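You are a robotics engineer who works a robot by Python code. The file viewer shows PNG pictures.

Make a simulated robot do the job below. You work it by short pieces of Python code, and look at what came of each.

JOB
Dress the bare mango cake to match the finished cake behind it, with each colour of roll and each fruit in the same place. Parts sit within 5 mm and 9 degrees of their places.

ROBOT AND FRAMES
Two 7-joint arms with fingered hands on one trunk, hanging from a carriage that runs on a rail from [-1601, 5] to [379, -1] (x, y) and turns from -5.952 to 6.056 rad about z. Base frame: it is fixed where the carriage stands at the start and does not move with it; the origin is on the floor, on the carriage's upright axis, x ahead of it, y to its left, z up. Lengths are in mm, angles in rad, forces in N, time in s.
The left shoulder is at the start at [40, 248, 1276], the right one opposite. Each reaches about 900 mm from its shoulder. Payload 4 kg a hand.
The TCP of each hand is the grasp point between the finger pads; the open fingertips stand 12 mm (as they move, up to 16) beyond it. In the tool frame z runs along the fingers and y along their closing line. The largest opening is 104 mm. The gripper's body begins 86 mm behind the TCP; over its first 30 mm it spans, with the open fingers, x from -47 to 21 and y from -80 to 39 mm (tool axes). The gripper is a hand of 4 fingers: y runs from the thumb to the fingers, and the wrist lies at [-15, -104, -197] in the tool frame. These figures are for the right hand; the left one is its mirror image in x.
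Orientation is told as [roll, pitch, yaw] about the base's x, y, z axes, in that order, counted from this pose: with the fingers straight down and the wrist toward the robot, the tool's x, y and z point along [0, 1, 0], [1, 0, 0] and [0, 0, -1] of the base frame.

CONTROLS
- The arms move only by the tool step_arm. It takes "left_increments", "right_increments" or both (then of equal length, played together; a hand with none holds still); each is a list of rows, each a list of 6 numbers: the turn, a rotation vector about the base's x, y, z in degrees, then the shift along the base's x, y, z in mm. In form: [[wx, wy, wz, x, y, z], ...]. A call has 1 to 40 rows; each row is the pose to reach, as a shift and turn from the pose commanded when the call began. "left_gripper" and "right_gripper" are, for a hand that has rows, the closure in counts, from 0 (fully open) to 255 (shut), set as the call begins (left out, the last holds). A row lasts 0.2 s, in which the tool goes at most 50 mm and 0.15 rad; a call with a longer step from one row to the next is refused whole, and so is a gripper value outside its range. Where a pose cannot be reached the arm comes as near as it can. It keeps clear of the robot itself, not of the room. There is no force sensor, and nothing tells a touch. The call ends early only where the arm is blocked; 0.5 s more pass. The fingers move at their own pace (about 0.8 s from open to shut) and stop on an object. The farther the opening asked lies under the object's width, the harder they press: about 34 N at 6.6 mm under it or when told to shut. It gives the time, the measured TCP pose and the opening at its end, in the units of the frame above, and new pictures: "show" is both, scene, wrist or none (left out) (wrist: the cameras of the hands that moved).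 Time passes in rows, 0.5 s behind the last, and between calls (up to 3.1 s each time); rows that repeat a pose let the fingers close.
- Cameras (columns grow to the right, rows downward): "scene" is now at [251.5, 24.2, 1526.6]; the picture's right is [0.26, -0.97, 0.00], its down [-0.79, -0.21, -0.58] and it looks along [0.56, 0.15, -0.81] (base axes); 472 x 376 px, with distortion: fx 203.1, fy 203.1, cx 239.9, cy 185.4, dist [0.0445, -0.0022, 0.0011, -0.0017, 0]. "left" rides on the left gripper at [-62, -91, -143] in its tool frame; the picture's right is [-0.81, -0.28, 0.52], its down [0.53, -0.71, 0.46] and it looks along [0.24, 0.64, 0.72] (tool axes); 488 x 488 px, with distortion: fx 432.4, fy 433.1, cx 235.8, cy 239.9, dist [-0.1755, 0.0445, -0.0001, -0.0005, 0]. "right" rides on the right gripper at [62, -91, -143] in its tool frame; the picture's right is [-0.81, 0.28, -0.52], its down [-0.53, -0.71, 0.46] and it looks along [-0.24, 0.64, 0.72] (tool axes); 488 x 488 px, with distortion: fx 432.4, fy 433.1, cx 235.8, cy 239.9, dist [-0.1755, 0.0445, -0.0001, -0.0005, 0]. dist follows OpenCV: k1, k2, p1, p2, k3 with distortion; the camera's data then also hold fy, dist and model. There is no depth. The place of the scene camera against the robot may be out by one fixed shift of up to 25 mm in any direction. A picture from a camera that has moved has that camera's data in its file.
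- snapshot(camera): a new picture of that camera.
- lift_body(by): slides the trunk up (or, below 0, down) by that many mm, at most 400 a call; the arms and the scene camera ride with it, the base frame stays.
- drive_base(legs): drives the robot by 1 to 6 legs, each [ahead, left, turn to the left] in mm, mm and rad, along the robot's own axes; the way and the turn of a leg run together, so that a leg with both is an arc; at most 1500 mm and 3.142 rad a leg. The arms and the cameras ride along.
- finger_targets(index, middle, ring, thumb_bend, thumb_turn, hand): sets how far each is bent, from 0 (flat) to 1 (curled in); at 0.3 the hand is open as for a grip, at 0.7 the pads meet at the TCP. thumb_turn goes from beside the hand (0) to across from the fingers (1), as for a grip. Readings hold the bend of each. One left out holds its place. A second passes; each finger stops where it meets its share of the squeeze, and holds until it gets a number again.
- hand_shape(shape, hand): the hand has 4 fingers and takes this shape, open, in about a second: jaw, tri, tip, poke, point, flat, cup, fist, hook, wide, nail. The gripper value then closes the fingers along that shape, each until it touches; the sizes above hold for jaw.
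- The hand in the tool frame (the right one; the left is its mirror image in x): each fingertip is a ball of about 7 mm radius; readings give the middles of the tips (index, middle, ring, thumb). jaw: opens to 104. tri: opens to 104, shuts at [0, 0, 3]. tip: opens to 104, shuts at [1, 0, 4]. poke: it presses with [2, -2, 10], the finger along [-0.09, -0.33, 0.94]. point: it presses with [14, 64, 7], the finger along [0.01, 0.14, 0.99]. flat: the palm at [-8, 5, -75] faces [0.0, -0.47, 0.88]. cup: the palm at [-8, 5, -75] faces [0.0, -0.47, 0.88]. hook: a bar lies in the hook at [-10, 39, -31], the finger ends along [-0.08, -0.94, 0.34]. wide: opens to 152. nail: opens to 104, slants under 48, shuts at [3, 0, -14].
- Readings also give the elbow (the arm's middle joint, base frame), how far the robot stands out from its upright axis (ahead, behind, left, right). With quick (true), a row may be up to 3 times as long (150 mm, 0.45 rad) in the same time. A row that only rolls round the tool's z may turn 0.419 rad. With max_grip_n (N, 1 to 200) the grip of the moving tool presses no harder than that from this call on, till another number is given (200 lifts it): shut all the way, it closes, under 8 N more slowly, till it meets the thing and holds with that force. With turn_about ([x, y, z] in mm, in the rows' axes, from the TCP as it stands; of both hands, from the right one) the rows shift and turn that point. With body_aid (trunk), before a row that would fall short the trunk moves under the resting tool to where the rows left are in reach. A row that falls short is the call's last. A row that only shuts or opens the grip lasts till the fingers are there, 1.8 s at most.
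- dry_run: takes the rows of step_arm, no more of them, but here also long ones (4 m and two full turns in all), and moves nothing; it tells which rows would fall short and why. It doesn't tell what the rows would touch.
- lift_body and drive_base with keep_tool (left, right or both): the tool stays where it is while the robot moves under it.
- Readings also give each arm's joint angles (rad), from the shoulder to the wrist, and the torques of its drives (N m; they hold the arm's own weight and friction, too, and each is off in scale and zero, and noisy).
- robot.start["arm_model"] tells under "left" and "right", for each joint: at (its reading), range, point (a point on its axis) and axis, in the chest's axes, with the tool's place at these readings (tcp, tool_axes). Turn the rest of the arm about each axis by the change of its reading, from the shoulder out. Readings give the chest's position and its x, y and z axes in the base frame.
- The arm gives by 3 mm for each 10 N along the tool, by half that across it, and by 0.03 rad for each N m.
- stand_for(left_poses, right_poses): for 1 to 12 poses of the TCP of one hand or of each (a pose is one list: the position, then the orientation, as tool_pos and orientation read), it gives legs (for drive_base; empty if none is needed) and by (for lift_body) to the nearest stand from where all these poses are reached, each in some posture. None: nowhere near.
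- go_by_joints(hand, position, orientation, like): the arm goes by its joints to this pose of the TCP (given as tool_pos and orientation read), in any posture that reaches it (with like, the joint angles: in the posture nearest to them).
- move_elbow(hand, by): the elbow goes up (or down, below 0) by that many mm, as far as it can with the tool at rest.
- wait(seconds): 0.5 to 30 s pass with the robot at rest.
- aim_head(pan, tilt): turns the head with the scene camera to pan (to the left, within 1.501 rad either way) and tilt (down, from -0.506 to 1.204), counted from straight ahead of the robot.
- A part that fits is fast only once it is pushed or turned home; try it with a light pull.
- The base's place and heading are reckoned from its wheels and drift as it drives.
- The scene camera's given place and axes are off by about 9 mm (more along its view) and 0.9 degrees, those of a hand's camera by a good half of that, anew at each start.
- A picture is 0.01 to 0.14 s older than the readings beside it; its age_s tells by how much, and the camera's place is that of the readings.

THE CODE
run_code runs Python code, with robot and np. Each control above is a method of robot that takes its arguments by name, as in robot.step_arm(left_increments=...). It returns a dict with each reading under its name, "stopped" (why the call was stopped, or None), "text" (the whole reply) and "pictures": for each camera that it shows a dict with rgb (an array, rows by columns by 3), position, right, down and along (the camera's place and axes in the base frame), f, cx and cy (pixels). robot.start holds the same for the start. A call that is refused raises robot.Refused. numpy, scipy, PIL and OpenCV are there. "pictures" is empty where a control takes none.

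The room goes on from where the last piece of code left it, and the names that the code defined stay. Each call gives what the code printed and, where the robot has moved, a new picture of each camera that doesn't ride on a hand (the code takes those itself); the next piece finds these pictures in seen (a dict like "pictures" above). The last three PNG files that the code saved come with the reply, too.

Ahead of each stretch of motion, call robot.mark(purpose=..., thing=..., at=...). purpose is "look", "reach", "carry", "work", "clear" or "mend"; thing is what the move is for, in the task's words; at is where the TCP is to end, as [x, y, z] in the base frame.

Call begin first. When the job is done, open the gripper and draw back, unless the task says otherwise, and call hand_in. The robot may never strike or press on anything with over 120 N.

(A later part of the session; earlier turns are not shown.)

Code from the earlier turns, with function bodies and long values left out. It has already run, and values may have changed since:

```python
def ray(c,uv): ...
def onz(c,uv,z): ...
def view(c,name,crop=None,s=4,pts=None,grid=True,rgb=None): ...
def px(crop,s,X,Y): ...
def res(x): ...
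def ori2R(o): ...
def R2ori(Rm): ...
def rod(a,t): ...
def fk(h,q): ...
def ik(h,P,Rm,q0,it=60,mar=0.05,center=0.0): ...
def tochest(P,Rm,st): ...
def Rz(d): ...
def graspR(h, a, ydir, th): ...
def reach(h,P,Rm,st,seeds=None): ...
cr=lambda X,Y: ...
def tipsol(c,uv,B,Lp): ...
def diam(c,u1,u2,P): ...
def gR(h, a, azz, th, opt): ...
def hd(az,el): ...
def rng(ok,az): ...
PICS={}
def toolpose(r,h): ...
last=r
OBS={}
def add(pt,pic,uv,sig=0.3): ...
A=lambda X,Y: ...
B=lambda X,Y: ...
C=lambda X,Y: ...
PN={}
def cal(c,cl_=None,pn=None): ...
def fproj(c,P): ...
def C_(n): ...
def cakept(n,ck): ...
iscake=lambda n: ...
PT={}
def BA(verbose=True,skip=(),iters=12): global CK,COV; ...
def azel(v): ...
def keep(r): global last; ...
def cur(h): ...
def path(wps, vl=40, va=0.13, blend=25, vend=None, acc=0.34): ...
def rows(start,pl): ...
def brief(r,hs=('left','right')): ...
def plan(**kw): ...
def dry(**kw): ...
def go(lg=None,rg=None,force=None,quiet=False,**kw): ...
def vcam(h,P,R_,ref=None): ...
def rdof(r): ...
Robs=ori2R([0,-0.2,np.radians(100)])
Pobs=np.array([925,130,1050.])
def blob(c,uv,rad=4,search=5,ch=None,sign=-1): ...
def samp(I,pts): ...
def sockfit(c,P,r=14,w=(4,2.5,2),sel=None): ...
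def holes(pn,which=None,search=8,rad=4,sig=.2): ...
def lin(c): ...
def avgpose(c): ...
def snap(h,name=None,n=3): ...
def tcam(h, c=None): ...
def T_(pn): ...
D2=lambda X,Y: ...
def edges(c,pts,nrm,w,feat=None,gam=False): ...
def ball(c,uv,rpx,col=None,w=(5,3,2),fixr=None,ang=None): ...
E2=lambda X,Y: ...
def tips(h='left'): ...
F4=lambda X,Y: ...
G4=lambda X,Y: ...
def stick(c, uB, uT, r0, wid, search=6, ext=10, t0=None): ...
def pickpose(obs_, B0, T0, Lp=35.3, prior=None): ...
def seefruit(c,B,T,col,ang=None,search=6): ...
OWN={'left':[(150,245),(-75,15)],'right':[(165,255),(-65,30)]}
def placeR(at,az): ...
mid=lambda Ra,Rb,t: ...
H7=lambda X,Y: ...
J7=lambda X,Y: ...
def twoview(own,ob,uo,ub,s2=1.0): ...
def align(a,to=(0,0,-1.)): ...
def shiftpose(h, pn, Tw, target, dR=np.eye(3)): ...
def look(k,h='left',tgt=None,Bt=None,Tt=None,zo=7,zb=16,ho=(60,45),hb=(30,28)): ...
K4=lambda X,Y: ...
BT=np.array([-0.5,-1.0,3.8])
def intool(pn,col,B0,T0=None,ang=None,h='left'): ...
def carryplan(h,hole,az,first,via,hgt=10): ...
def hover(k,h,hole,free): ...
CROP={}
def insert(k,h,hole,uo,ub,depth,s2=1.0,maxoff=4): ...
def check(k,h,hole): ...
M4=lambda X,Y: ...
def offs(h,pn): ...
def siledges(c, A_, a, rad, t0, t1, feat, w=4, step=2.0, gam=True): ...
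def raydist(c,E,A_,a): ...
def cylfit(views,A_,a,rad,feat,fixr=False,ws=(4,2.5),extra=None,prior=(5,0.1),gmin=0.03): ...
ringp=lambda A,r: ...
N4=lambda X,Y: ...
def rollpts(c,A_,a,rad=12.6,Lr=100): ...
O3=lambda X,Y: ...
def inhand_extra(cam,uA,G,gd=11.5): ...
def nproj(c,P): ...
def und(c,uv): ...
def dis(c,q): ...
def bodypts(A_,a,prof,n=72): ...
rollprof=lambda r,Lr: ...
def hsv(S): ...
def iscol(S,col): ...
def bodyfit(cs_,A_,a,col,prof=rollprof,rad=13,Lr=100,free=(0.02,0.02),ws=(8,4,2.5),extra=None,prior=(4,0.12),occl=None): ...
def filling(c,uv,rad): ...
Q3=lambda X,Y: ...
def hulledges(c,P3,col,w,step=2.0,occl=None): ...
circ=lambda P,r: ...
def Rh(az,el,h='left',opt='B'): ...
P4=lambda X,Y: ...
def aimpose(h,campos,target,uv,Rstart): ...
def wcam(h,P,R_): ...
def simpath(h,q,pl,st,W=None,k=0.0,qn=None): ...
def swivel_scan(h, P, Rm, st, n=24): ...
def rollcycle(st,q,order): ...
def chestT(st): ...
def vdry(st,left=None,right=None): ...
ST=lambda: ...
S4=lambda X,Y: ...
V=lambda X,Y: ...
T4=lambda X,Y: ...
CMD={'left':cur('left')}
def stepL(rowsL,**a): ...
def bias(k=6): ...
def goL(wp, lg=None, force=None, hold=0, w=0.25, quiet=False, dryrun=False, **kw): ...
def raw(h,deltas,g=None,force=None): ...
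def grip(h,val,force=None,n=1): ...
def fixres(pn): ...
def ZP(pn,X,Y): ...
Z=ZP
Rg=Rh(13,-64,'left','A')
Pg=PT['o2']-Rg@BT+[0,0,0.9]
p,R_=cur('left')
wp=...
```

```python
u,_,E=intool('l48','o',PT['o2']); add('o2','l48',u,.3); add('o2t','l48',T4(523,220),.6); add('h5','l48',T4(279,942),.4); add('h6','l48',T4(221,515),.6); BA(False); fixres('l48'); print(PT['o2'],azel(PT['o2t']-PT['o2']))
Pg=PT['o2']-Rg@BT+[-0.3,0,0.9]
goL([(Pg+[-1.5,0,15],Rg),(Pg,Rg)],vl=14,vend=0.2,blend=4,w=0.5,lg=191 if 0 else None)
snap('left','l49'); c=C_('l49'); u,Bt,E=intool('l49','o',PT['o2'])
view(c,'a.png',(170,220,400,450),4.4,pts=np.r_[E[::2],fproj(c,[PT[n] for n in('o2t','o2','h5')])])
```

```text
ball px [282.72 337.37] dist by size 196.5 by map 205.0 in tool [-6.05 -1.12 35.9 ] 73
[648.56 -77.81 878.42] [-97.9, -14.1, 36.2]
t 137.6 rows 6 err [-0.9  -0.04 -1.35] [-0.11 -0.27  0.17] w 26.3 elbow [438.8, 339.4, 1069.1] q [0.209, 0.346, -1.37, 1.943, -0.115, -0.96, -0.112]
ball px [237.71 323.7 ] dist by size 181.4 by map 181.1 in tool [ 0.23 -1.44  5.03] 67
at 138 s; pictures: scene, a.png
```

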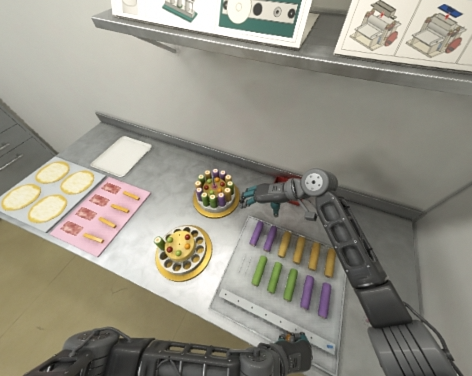

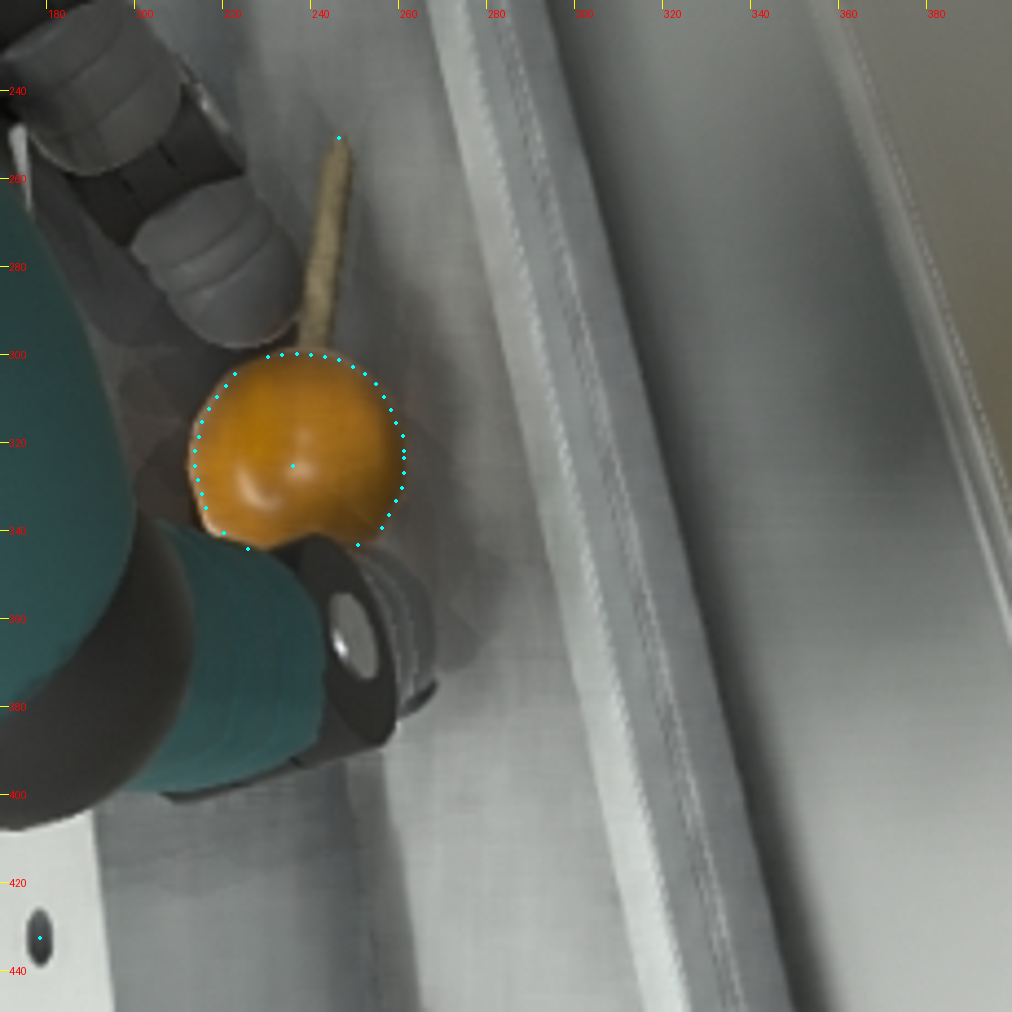

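```python
grip('left',255,5)
snap('left','l50'); u,Bt,E=intool('l50','o',PT['o2'],ang=[(150,245),(-60,15)]); t=tcam('left'); Bt=t['position']+ray(t,u)[0]*180.3
view(PICS['l50'],'c.png',(170,220,330,400),4,pts=E[::2])
if abs(u[0]-238.5)<3.5 and abs(u[1]-323)<5:
    p,R_=cur('left'); R2=Rz(45)@Rg; Bn=np.array([688,222,871.8]); P2=Bn-R2@Bt
    wp=[(p+[-4,0,48],Rg),(np.array([670,150,935.]),mid(Rg,R2,.7)),(P2+[0,-4,35],R2),(P2,R2)]
    if goL(wp,dryrun=True,vl=36,acc=0.25,blend=15,vend=0.16):
        robot.mark(purpose='carry',thing='second orange fruit',at=[float(v) for v in P2])
        goL(wp,vl=36,acc=0.25,blend=15,vend=0.16,w=0)
        grip('left',180)
        snap('left','l51'); c=C_('l51'); u,Bt,E=intool('l51','o',Bn); Bo=onz(c,u,871.0)[0]; print(Bo)
        view(c,'a.png',(170,220,400,430),4.5,pts=E[::2])
```

```text
t 138.5 w 18.3 [[-0.4, 15.3, 4.2], [9.2, -3.4, -49.0], [24.5, -6.9, -57.0], [-0.1, -15.7, 3.0]]
ball px [237.66 317.36] dist by size 181.9 by map 181.0 in tool [-1.04  0.65  4.1 ] 40
at 139 s; pictures: scene, c.png
```

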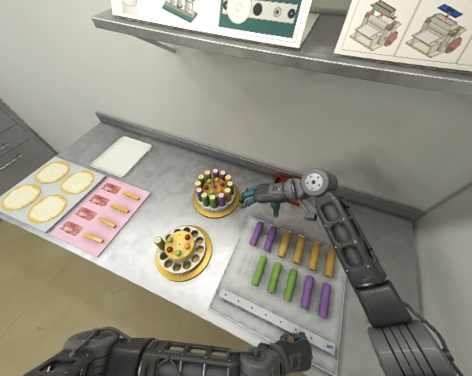

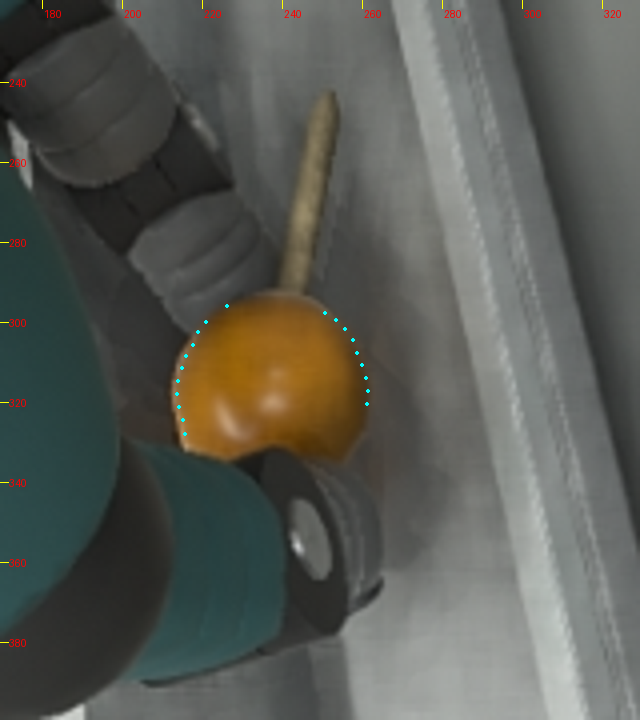

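```python
p,R_=cur('left'); R2=Rz(45)@Rg; Bn=np.array([688,222,871.8]); P2=Bn-R2@Bt
wp=[(p+[-4,0,48],Rg),(np.array([670,150,935.]),mid(Rg,R2,.7)),(P2+[0,-4,35],R2),(P2,R2)]
if goL(wp,dryrun=True,vl=36,acc=0.25,blend=15,vend=0.16):
    robot.mark(purpose='carry',thing='second orange fruit',at=[float(v) for v in P2])
    goL(wp,vl=36,acc=0.25,blend=15,vend=0.16,w=0)
    grip('left',180)
    snap('left','l51'); c=C_('l51'); u,Bt,E=intool('l51','o',Bn); Bo=onz(c,u,871.0)[0]; print(Bo)
    view(c,'a.png',(170,220,400,430),4.5,pts=E[::2])
```

```text
t 141.9 rows 15 err [ 1.18 -0.2   0.05] [-0.15  0.16 -0.03] w 17.8 elbow [352.1, 484.8, 1152.3] q [-0.073, 0.885, -0.934, 2.183, -0.295, -0.99, 0.513]
t 143.2 w 30.8 [[-0.2, 22.7, 4.6], [8.8, -3.1, -51.0], [25.9, -7.2, -56.2], [-0.1, -23.4, 2.3]]
ball px [242.8 318.6] dist by size 179.5 by map 179.9 in tool [-2.88 -0.92  4.47] 88
[687.08 220.69 871.  ]
at 143 s; pictures: scene, a.png
```

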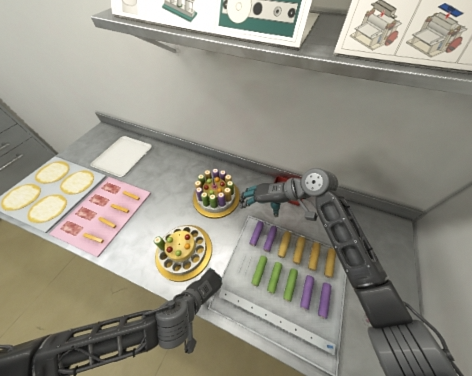

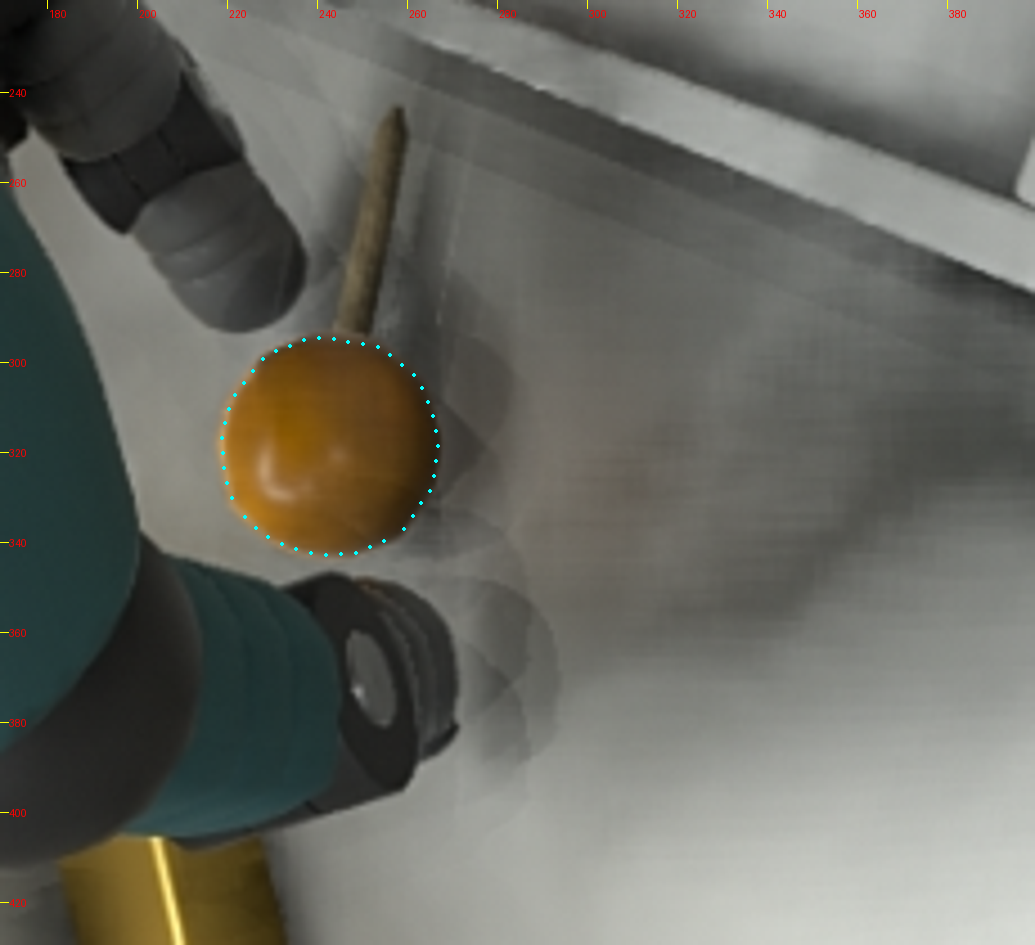

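```python
To=onz(c,F4(398,105),862.0)[0]; print(To,azel(To-Bo),tipsol(c,F4(398,105),Bo,36.2))
Rg=Rz(-8)@gR('left',To-Bo,None,45,'B'); Pg=Bo-Rg@BT+[0,0,0.5]; p,R_=cur('left')
robot.mark(purpose='reach',thing='second orange fruit',at=[float(v) for v in Pg])
wp=[((p+Pg)/2+[0,0,4],mid(R_,Rg,.5)),(Pg,Rg)]
if goL(wp,dryrun=True,vl=20,blend=10):
    goL(wp,vl=20,blend=10,w=0.2)
    snap('left','l52'); c=C_('l52'); u,Bt,E=intool('l52','o',Bo)
    view(c,'a.png',(170,220,400,430),4.5,pts=np.r_[E[::2],fproj(c,np.r_[[Bo,To],tips()[[0,3]]])])
```

```text
[704.73 191.02 862.  ] [-59.3, -14.6, 35.7] [(np.float64(-106.0), np.float64(18.0), array([677.4, 187.6, 882. ]), np.float64(36.2)), (np.float64(-58.0), np.float64(-15.0), array([705.6, 191.1, 861.4]), np.float64(36.2))]
t 146.3 rows 13 err [-0.09  0.65  0.77] [-0.14 -0.06  0.06] w 30.8 elbow [269.3, 464.1, 1156.6] q [-0.492, 0.806, -0.438, 2.138, -0.124, -0.602, 1.501]
ball px [236.58 320.42] dist by size 180.2 by map 181.4 in tool [ 0.07 -0.05  4.6 ] 86
at 146 s; pictures: scene, a.png
```

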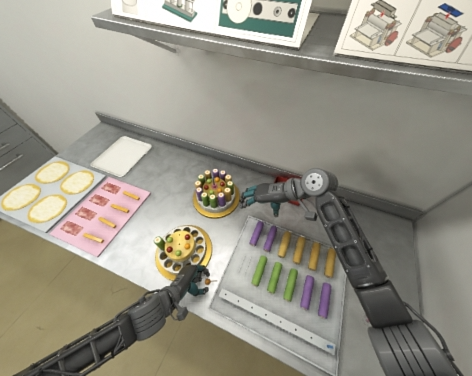

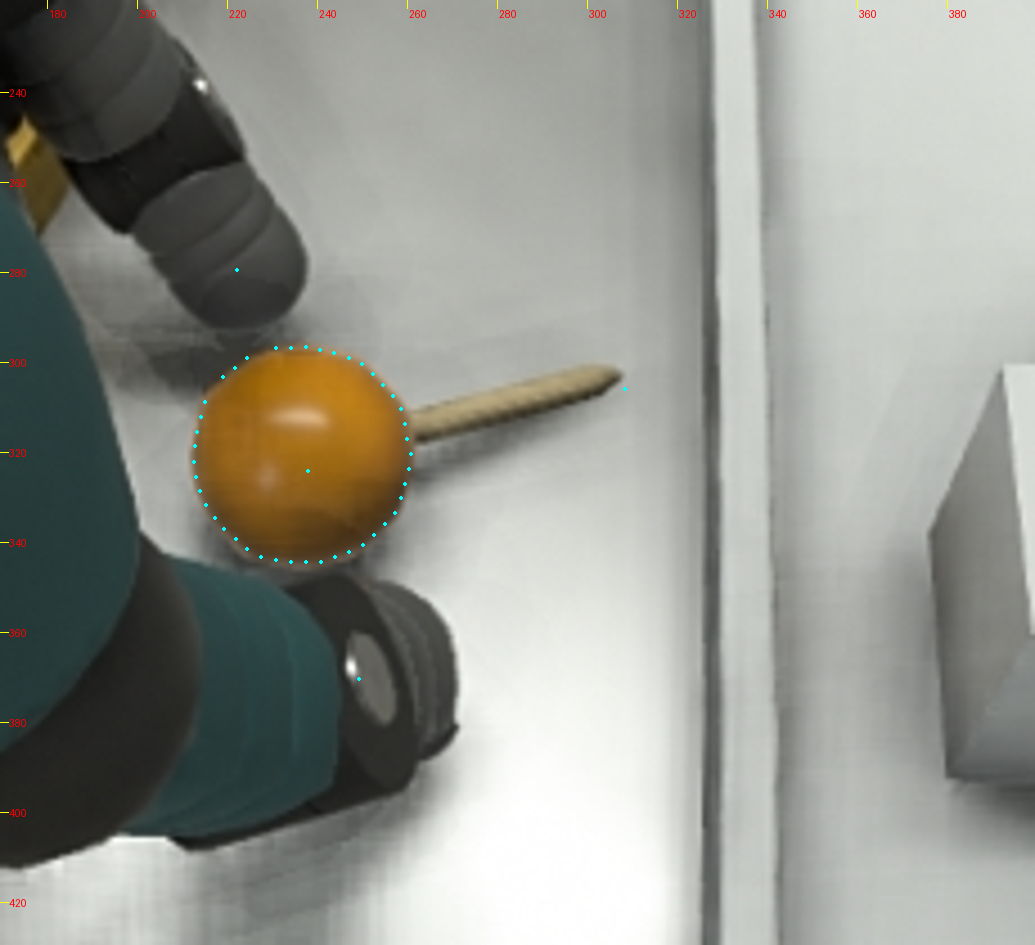

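```python
grip('left',255,6)
snap('left','l53'); u,Bt,E=intool('l53','o',Bo,ang=OWN['left']); t=tcam('left'); Bt=t['position']+ray(t,u)[0]*180.3
p,R_=T_('l52'); Tt=R_.T@(onz(C_('l52'),F4(624,375),862.0)[0]-p); at=(Tt-Bt)/np.linalg.norm(Tt-Bt); Tt=Bt+at*36.3; print(Bt,Tt,at)
view(PICS['l53'],'c.png',(190,260,350,380),5,pts=np.r_[E[::2],fproj(t,[Bt,Tt])])
if abs(u[0]-238)<3.5 and abs(u[1]-321.5)<6:
    Rp=placeR(at,60); Pp=PT['k0']+[0,0,6]-Rp@Tt; p,R_=cur('left')
    wp=[(p+[0,-2,60],Rg),(np.array([715,265,1012.]),mid(Rg,Rp,.5)),(Pp+[-6,-10,42],mid(Rg,Rp,.95)),(Pp,Rp)]
    pl=path([cur('left')]+wp,vl=34,acc=0.25,vend=0.14); print(np.array([p_+R__@Tt for p_,R__ in pl]).round()[6:].tolist())
    if goL(wp,dryrun=True,vl=34,acc=0.25,vend=0.14):
        robot.mark(purpose='carry',thing='second orange fruit',at=[float(v) for v in Pp-[0,0,20]])
        goL(wp,vl=34,acc=0.25,vend=0.14,w=0)
        hover(54,'left','k0',['c','k0'])
```

```text
t 147.6 w 14.6 [[-0.5, 13.7, 3.6], [9.0, -3.9, -51.9], [25.1, -7.0, -59.8], [-0.2, -15.8, 3.4]]
ball px [237.2  322.63] dist by size 180.0 by map 181.5 in tool [ 0.32 -0.82  5.09] 38
[-0.08 -1.42  4.15] [-24.5    4.86  30.26] [-0.67  0.17  0.72]
[[713.0, 219.0, 955.0], [715.0, 228.0, 963.0], [717.0, 237.0, 972.0], [721.0, 249.0, 979.0], [729.0, 267.0, 980.0], [737.0, 286.0, 982.0], [746.0, 305.0, 983.0], [754.0, 324.0, 985.0], [762.0, 341.0, 987.0], [768.0, 355.0, 987.0], [773.0, 364.0, 975.0], [775.0, 369.0, 962.0], [776.0, 372.0, 953.0], [777.0, 373.0, 948.0]]
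t 152.1 rows 20 err [ 0.46  0.79 -0.49] [-0.13  0.19 -0.22] w 15.1 elbow [376.9, 547.6, 1245.3] q [0.124, 1.215, -0.742, 2.248, 0.117, -0.956, 0.087]
drop c r54
drop k0 r54
left [ 0.8   2.46  2.32  0.21 -0.1  -0.19] sd [0.24 0.21 0.3  0.05 0.04 0.04]
right [ 1.52  2.75 -4.78  0.05 -0.06  0.37] sd [0.55 0.55 0.48 0.07 0.07 0.05]
cake [748.62 354.72  32.42 942.24  33.98 904.2   66.08] sd [0.36 0.34 0.07 0.24 0.04 0.26 0.09] chi2 220 dof 586 stand [-0.36  0.7  -0.03]
l54 n 2 rms 0.37 pn [-0.29 -0.12  0.05  0.    0.    0.03] []
predicted tip - hole [-0.97  0.42  5.96] [-155.0, -89.7, 36.3]
l54 (240, 265, 340, 350) 10 tip px [307.03 303.17] at [675.31 386.69]
r54 (117, 95, 157, 129) 24 tip px [137.64 112.57] at [507.46 433.79]
at 152 s; pictures: scene, c.png, a.png, b.png
```

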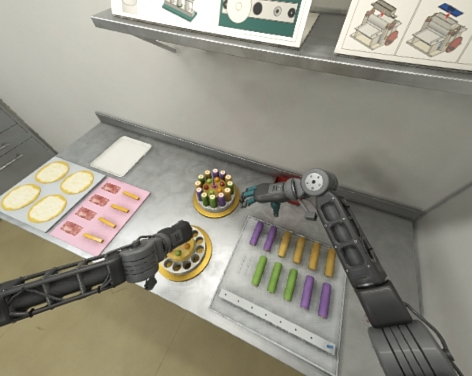

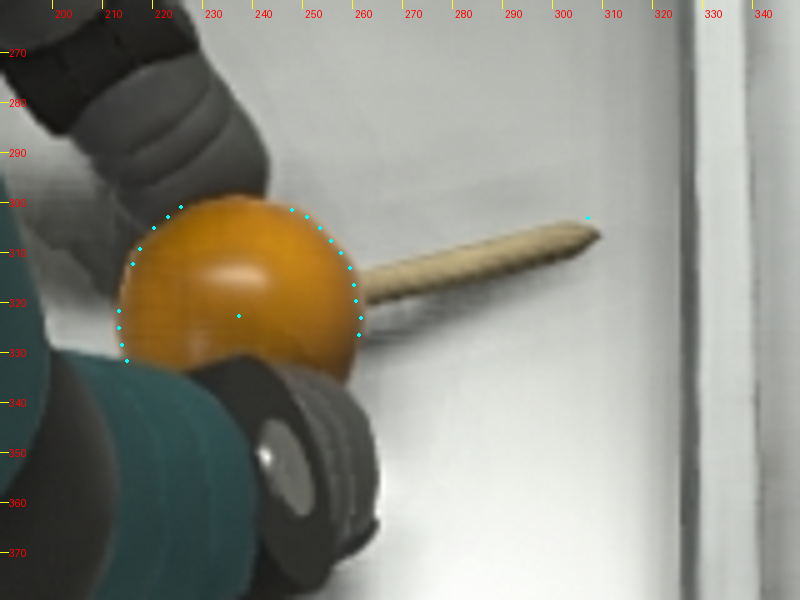

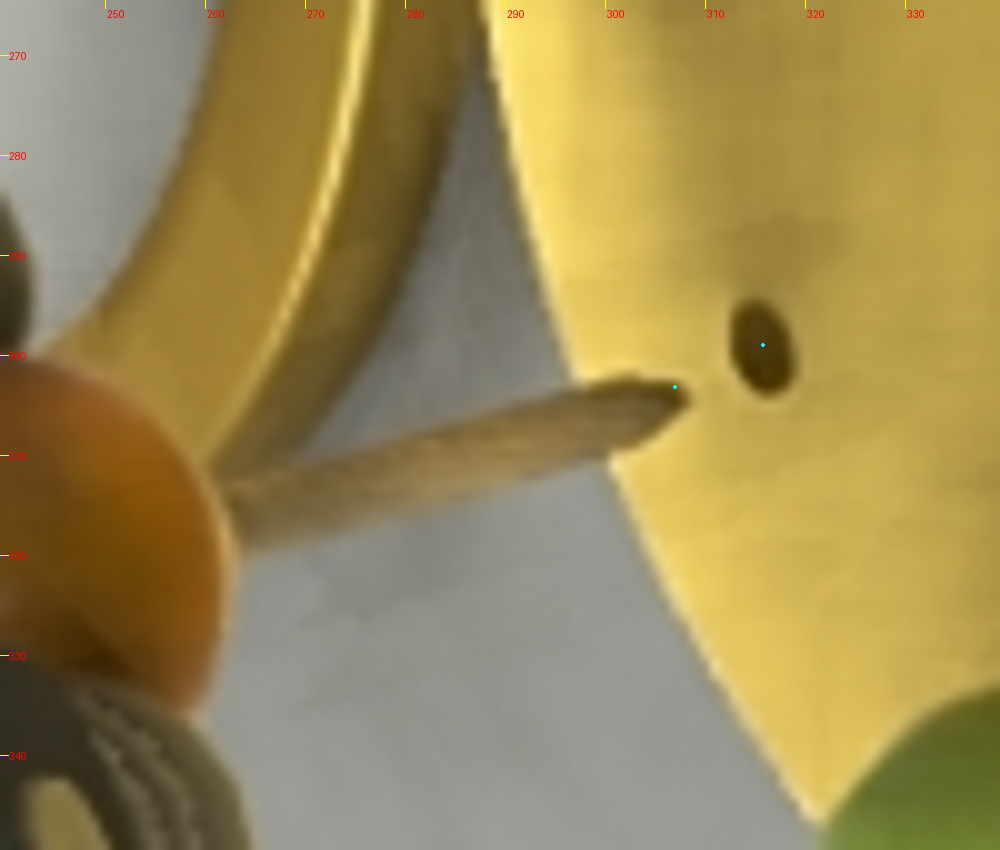

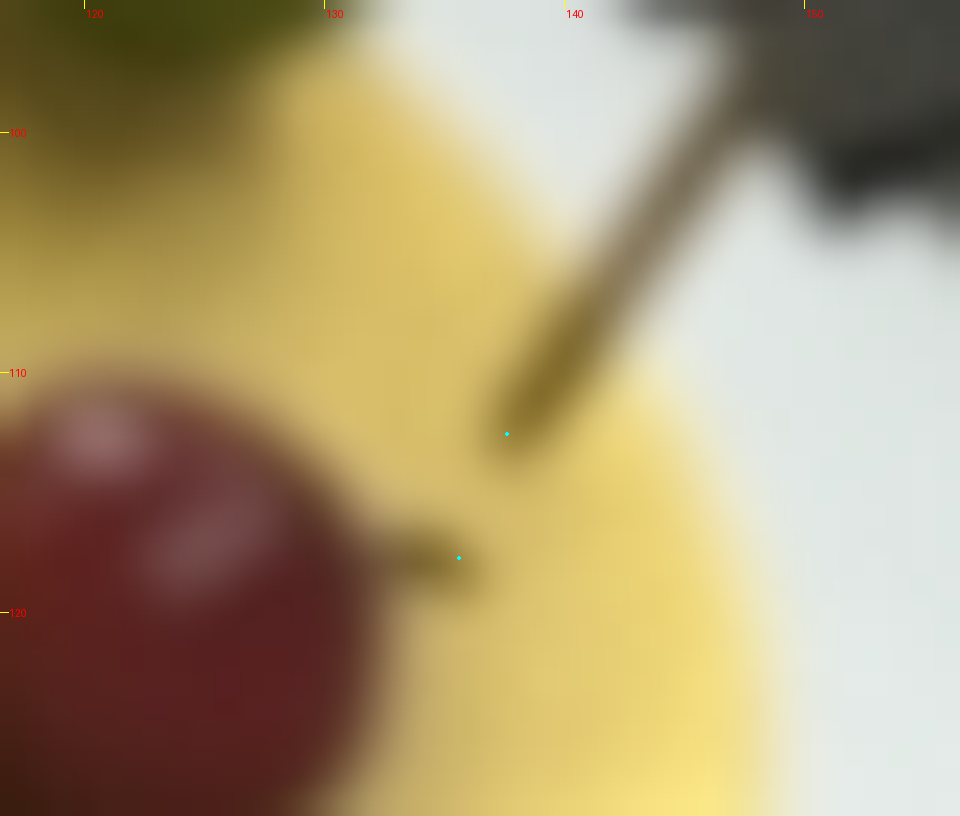

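```python
def pinR(pn,ref='r46'):
    for k in('position','right','down','along'): PICS[pn][k]=PICS[ref][k]
    for n in OBS: OBS[n].pop(pn,None)
    PN[pn]=PN[ref].copy()
pinR('r54'); fixres('l54'); print(fproj(C_('r54'),PT['k0']))
if insert(54,'left','k0',(692,398),(494,474),13): check(55,'left','k0')
```

```text
[[134.88 117.84]]
tip - hole [-0.15  1.45  4.36] [ 0.11 -0.09  0.27 -0.15]
t 154.0 moved [ -1.1  -1.9 -18.1] asked [  0.15  -1.45 -17.36] w 15.1
ball over hole [-0.27 -1.67 24.44]
at 154 s; pictures: scene, a.png, b.png
```

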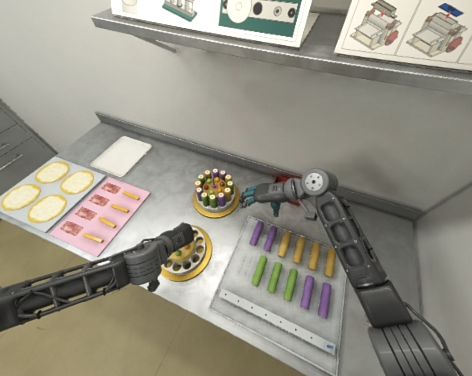

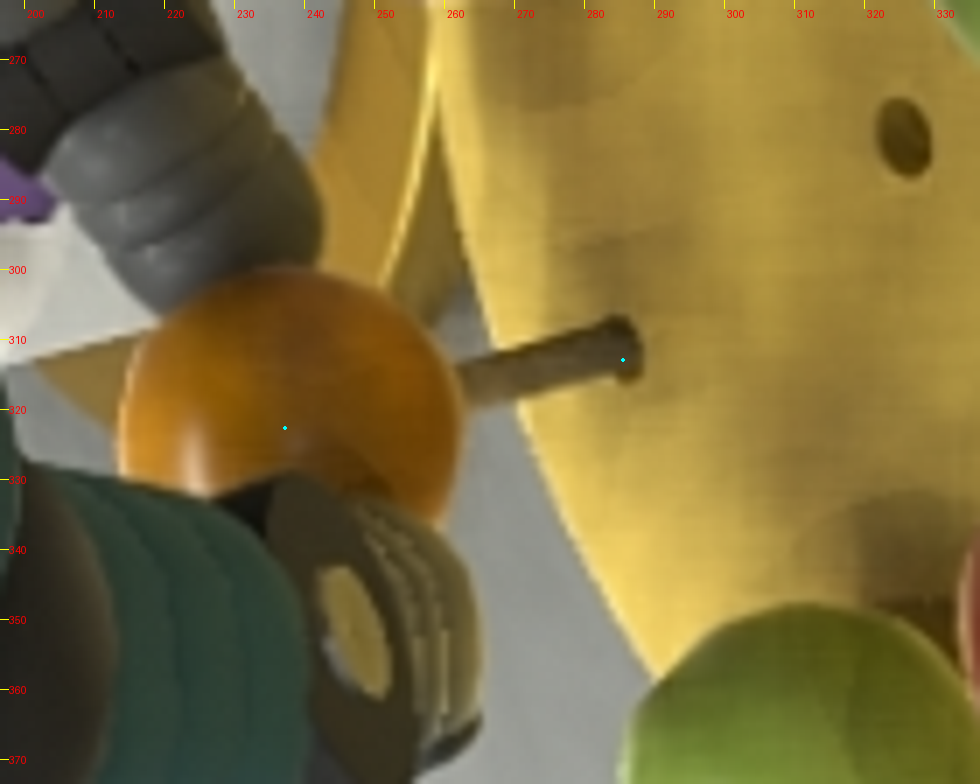

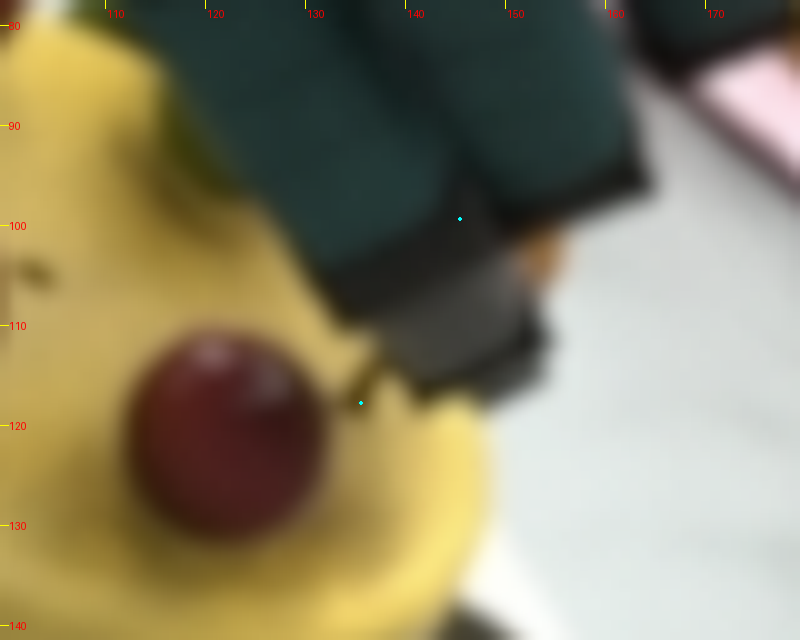

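```python
raw('left',[[0,0.5,-1.5],[0,0.8,-2.5]])
robot.mark(purpose='clear',thing='second orange fruit',at=[765,350,1010])
grip('left',194)
aH=(PT['Ht']-PT['Hm'])/np.linalg.norm(PT['Ht']-PT['Hm']); Gc=PT['Hm']+aH*7
def vd2(z,wp):
    return vdry((368.1,0.1224,z),left=wp,right=[cur('right')])[:150]
for z in(1378,1340,1310,1280):
    for e in(70,85,100):
        Rg=Rh(-148,-e); print(z,e,vd2(z,[(np.array([760,250,1030.]),mid(cur('left')[1],Rg,.3)),(Gc+[0,30,90],Rg),(Gc,Rg)]))
```

```text
t 154.6 moved [ 0.5  0.4 -1.6] asked [ 0.   0.8 -2.5] w 15.1
t 155.9 w 23.9 [[0.1, 20.5, 3.9], [9.1, -3.7, -48.7], [25.6, -5.9, -56.7], [-0.6, -19.8, 3.2]]
1378 70 left hand would fall short: row 2, 3 (row 2: the arm would meet the other arm; short by 109.0 mm and 0.157 rad; the last pose is in reach with the tru
1378 85 left hand would fall short: row 2, 3 (row 2: the arm would meet the other arm; short by 112.0 mm and 0.122 rad; the last pose is in reach with the tru
1378 100 left hand would fall short: row 2, 3 (row 2: the arm would meet the other arm; short by 112.0 mm and 0.105 rad; the last pose is in reach with the tru
1340 70 left hand would fall short: row 2, 3 (row 2: the arm would meet the other arm; short by 112.0 mm and 0.175 rad; the last pose is in reach with the tru
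1340 85 left hand would fall short: row 2, 3 (row 2: the arm would meet the other arm; short by 121.0 mm and 0.14 rad; the last pose is in reach with the trun
1340 100 left hand would fall short: row 2, 3 (row 2: the arm would meet the other arm; short by 122.0 mm and 0.105 rad; the last pose is in reach with the tru
1310 70 left hand would fall short: row 2, 3 (row 2: the arm would meet the other arm; short by 117.0 mm and 0.175 rad; the last pose is in reach with the tru
1310 85 left hand would fall short: row 2, 3 (row 2: the arm would meet the other arm; short by 128.0 mm and 0.14 rad; the last pose is in reach with the trun
1310 100 left hand would fall short: row 2, 3 (row 2: the arm would meet the other arm; short by 128.0 mm and 0.122 rad; the last pose is in reach with the tru
1280 70 left hand would fall short: row 2, 3 (row 2: the arm would meet the other arm; short by 135.0 mm and 0.192 rad; the last pose is in reach with the tru
1280 85 left hand would fall short: row 2, 3 (row 2: the arm would meet the other arm; short by 143.0 mm and 0.157 rad; the last pose is in reach with the tru
1280 100 left hand would fall short: row 1, 2, 3 (row 1: joint 4 at its end (1 is at the shoulder); short by 11.0 mm and 0.017 rad; the last pose is in reach w
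at 156 s; pictures: scene
```

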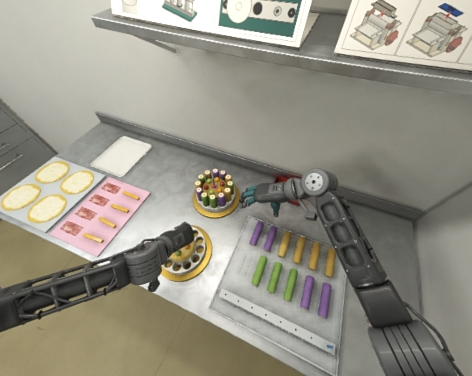

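```python
BTR=np.array([0.5,-1.0,3.8])
def RhR(az,el): return gR('right',hd(az,0),None,-el,'A')
RgH=RhR(-148,-68); print(RgH[:,1],RgH[:,2]); PgH=Gc-RgH@BTR; Pa=PgH-RgH[:,2]*60+[0,0,15]
Rs=RhR(-45,-117); Ps=np.array([808,228,876.]); pr,Rr=cur('right')
wpR=[(np.array([880,-80,1030.]),mid(Rr,RgH,.5)),(Pa,RgH)]
wpC=[(PgH+[0,0,70],RgH),(np.array([810,120,960.]),mid(RgH,Rs,.8)),(Ps+[0,0,40],Rs),(Ps,Rs)]
o=simpath('right',last['right_joint angles'],path([cur('right')]+wpR+[(PgH,RgH)]+wpC+[(Ps+[0,0,60],Rs),(Pobs,Robs)]),ST())
for e in o[::4]: print(e[0],e[1].round(),int(e[2]))
print(min(e[1][1] for e in o),min(e[1][2] for e in o))
Rw=Rh(-53,-70); Pw=np.array([715,285,1025.]); p,R_=cur('left')
a=dict(left_increments=rows(CMD['left'],[(p+[0,0,40],R_)]+[(Pw,Rw)]*8),right_increments=rows(cur('right'),wpR+[(PgH,RgH)]+wpC+[(Ps+[0,0,60],Rs),(Pobs,Robs)]))
print(robot.dry_run(**{k:[[float(v) for v in x] for x in w] for k,w in a.items()})['text'][:400])
print(fproj(wcam('right',Pa,RgH),[PT['Ht'],PT['Hm'],PT['tc3']]))
```

```text
[ 0.53 -0.85  0.  ] [-0.32 -0.2  -0.93]
[ 0.79  0.11 -0.67  1.23  1.24 -1.34 -0.99] [ 685. -229. 1164.] 0
[ 0.58  0.32 -0.64  1.67  0.91 -1.26 -0.42] [ 640. -301. 1127.] 0
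[ 0.41  0.42 -0.59  1.94  0.51 -1.38  0.11] [ 597. -341. 1109.] 0
[ 0.29  0.45 -0.56  2.07  0.17 -1.6   0.5 ] [ 564. -355. 1098.] 0
[ 0.2   0.44 -0.53  2.05 -0.1  -1.81  0.82] [ 539. -355. 1088.] 0
[ 0.15  0.41 -0.45  1.92 -0.27 -2.    1.08] [ 524. -349. 1081.] 0
[ 0.01  0.29 -0.28  1.84 -0.45 -1.96  1.12] [ 482. -323. 1063.] 0
[ 0.01  0.21 -0.39  2.02 -0.36 -1.88  0.93] [ 475. -293. 1056.] 0
[ 0.05  0.13 -0.51  2.01 -0.14 -1.65  0.76] [ 484. -263. 1054.] 0
[ 0.17  0.03 -0.6   1.82  0.16 -1.37  0.51] [ 515. -225. 1060.] 0
[ 0.34 -0.12 -0.67  1.27  0.57 -0.95  0.04] [ 559. -169. 1082.] 0
[ 0.49 -0.02 -0.66  1.37  0.81 -1.13 -0.28] [ 607. -194. 1101.] 0
[ 0.7   0.04 -0.62  1.25  1.12 -1.31 -0.85] [ 665. -210. 1144.] 0
-356.27897700827094 1054.0987353888909
every row is in reach
left fingertips at the last pose, as now bent (base frame): [[733.0, 296.0, 1019.0], [698.0, 303.0, 1066.0], [686.0, 316.0, 1068.0], [701.0, 272.0, 1020.0]]
right fingertips at the last pose, as now bent (base frame): [[909.0, 185.0, 1059.0], [926.0, 189.0, 1058.0], [943.0, 191.0, 1062.0], [935.0, 73.0, 1036.0]]
[[ 213.98  385.2 ]
 [ 143.97  348.31]
 [-100.52   41.26]]
at 156 s; pictures: scene
```

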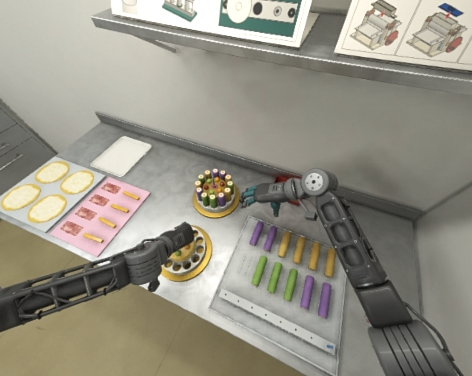

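```python
def both(wl,wr,lg=None,rg=None,**kw):
    b=bias(); cp,cR=CMD['left']; rl=rows((cp,cR),path([(cp,cR)]+[(np.array(P)-b[:3],R_) for P,R_ in wl],**kw)); rr=rows(cur('right'),path([cur('right')]+wr,**kw))
    n=max(len(rl),len(rr)); rl+=[rl[-1]]*(n-len(rl)); rr+=[rr[-1]]*(n-len(rr)); a=dict(right_increments=[[float(v) for v in x] for x in rr])
    t=robot.dry_run(left_increments=[[float(v) for v in x] for x in rl],**a)['text']
    if 'every row' not in t: print(t[:400]); return False
    if lg is not None: a['left_gripper']=int(lg)
    if rg is not None: a['right_gripper']=int(rg)
    stepL(rl,**a); brief(last); return True
RgH=RhR(-148,-75); PgH=Gc-RgH@BTR; Pa=PgH-RgH[:,2]*80+[0,0,10]; print(fproj(wcam('right',Pa,RgH),[PT['Ht'],PT['Hm']]))
robot.mark(purpose='reach',thing='candle holder',at=[float(v) for v in PgH])
keep(robot.hand_shape(shape='tip',hand='right'))
pr,Rr=cur('right'); p,R_=cur('left')
if both([(p+[0,0,42],R_),(Pw,Rw)],[(np.array([880,-80,1030.]),mid(Rr,RgH,.5)),(Pa,RgH)],rg=190,acc=0.25,blend=12):
    look(56); print(last['right_fingertips'],last['stands out'])
    c=C_('r56'); view(c,'a.png',(90,240,300,460),4.8,pts=fproj(c,[PT['Ht'],PT['Hm'],PT['Hf']]))
    c=C_('l56'); view(c,'b.png',None,2,pts=fproj(c,[PT['k%d'%i]+[0,0,10] for i in range(6)]+[PT['c'],[808,228,862]]))
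```

```text
[[208.84 390.73]
 [138.68 358.23]]
left [ 715.8  285.8 1025.9] [-0.344, 0.004, 0.645] w 24.0 elbow [315.3, 513.1, 1197.2] q [-0.337, 1.007, -0.278, 2.512, 0.14, -1.271, 1.587]
right [ 819.9 -283.   961.2] [-0.266, -0.002, -1.008] w 25.8 elbow [493.3, -338.4, 1070.2] q [0.047, 0.344, -0.284, 1.969, -0.375, -2.011, 1.161]
t 162.5 chest z 1376.2 stopped None
[[-0.3, 19.8, 3.8], [-9.2, -3.9, -47.0], [-25.0, -6.9, -55.9], [-0.3, -22.5, 3.2]] [481.0, 94.0, 599.0, 420.0]
at 163 s; pictures: scene, a.png, b.png
```

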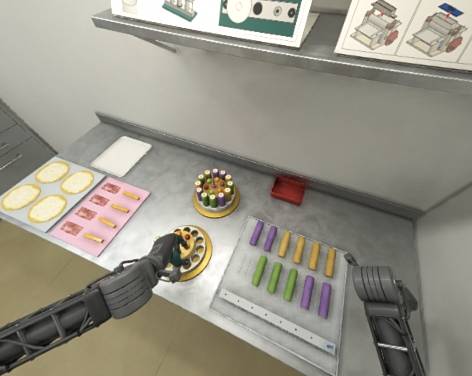

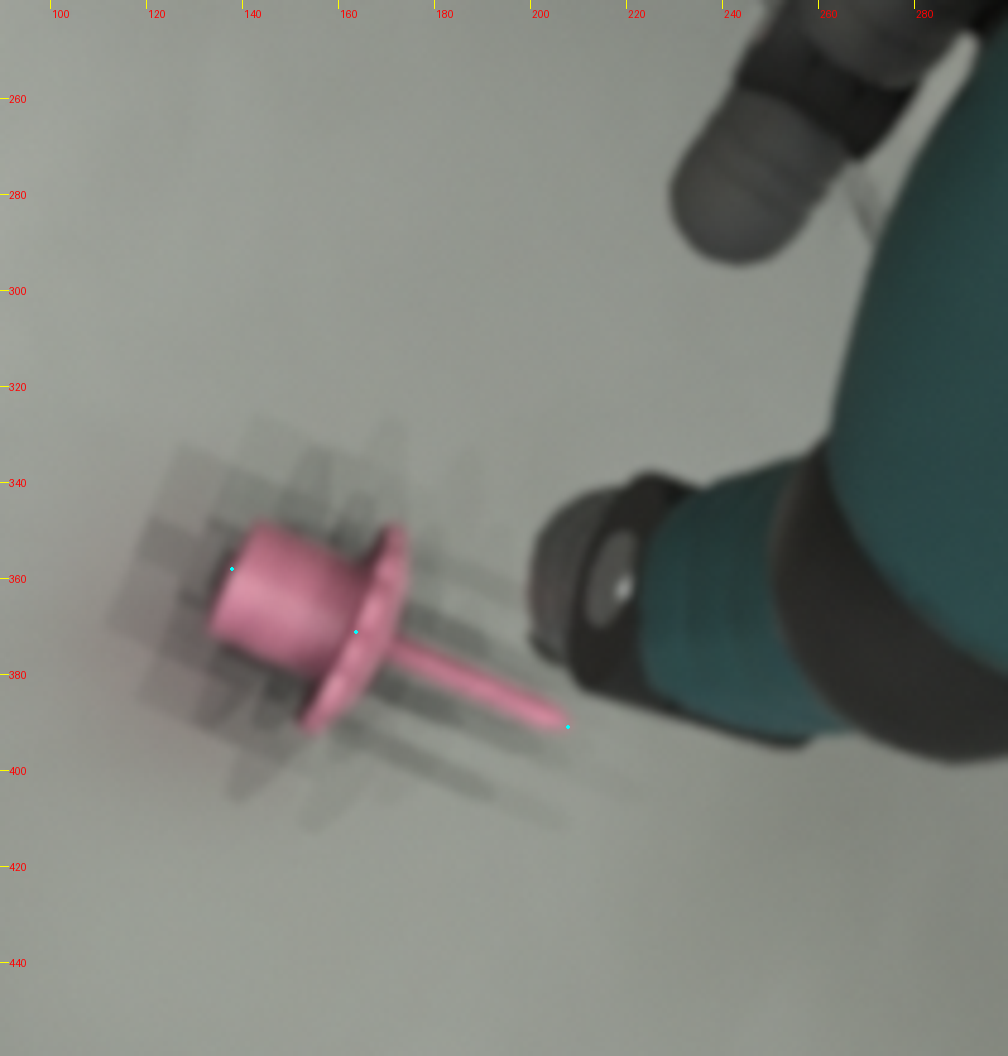

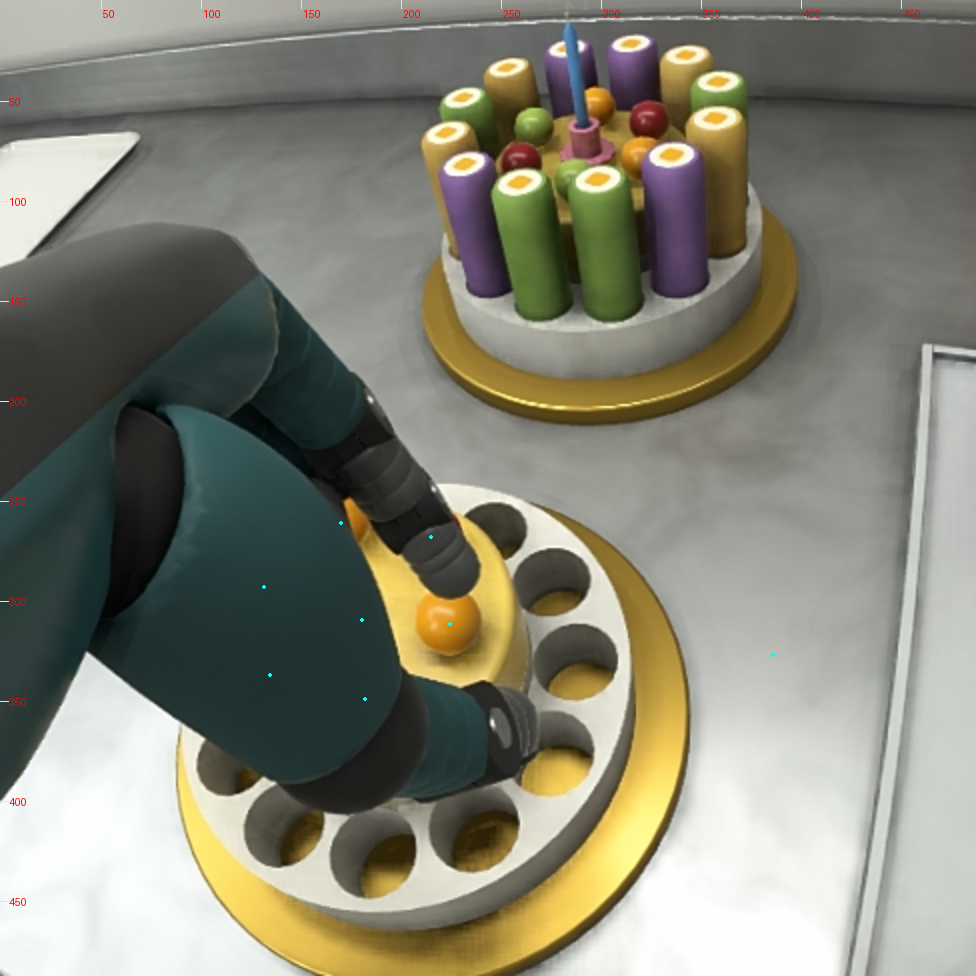

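```python
print(Gc,PgH,BTR,RgH,cur('right'),[ (n,PT[n]) for n in ('Hm','Hf','Ht','c')])
print({n:list(OBS[n].keys()) for n in ('Hm','Hf','Ht')})
c=C_('r56'); view(c,'a.png',(90,240,300,460),4.8,pts=fproj(c,[PT['Hm'],PT['Hf'],PT['Ht'],Gc]))
view(c,'b.png',None,2)
```

```text
        def call(**given):

[ 802.43 -293.18  869.72] [ 803.38 -293.76  873.52] [ 0.5 -1.   3.8] [[ 0.82  0.53 -0.22]
 [ 0.51 -0.85 -0.14]
 [-0.26 -0.   -0.97]] (array([ 819.9, -283. ,  961.2]), array([[ 0.82,  0.53, -0.22],
       [ 0.51, -0.85, -0.14],
       [-0.26,  0.  , -0.96]])) [('Hm', array([ 807.88, -289.81,  866.9 ])), ('Hf', array([ 794.42, -297.5 ,  873.89])), ('Ht', array([ 771.83, -312.03,  885.49])), ('c', array([748.62, 354.72, 942.24]))]
{'Hm': ['l24', 'l42', 's0'], 'Hf': ['l24', 'l42'], 'Ht': ['l24', 'l42', 's0']}
at 163 s; pictures: a.png, b.png
```

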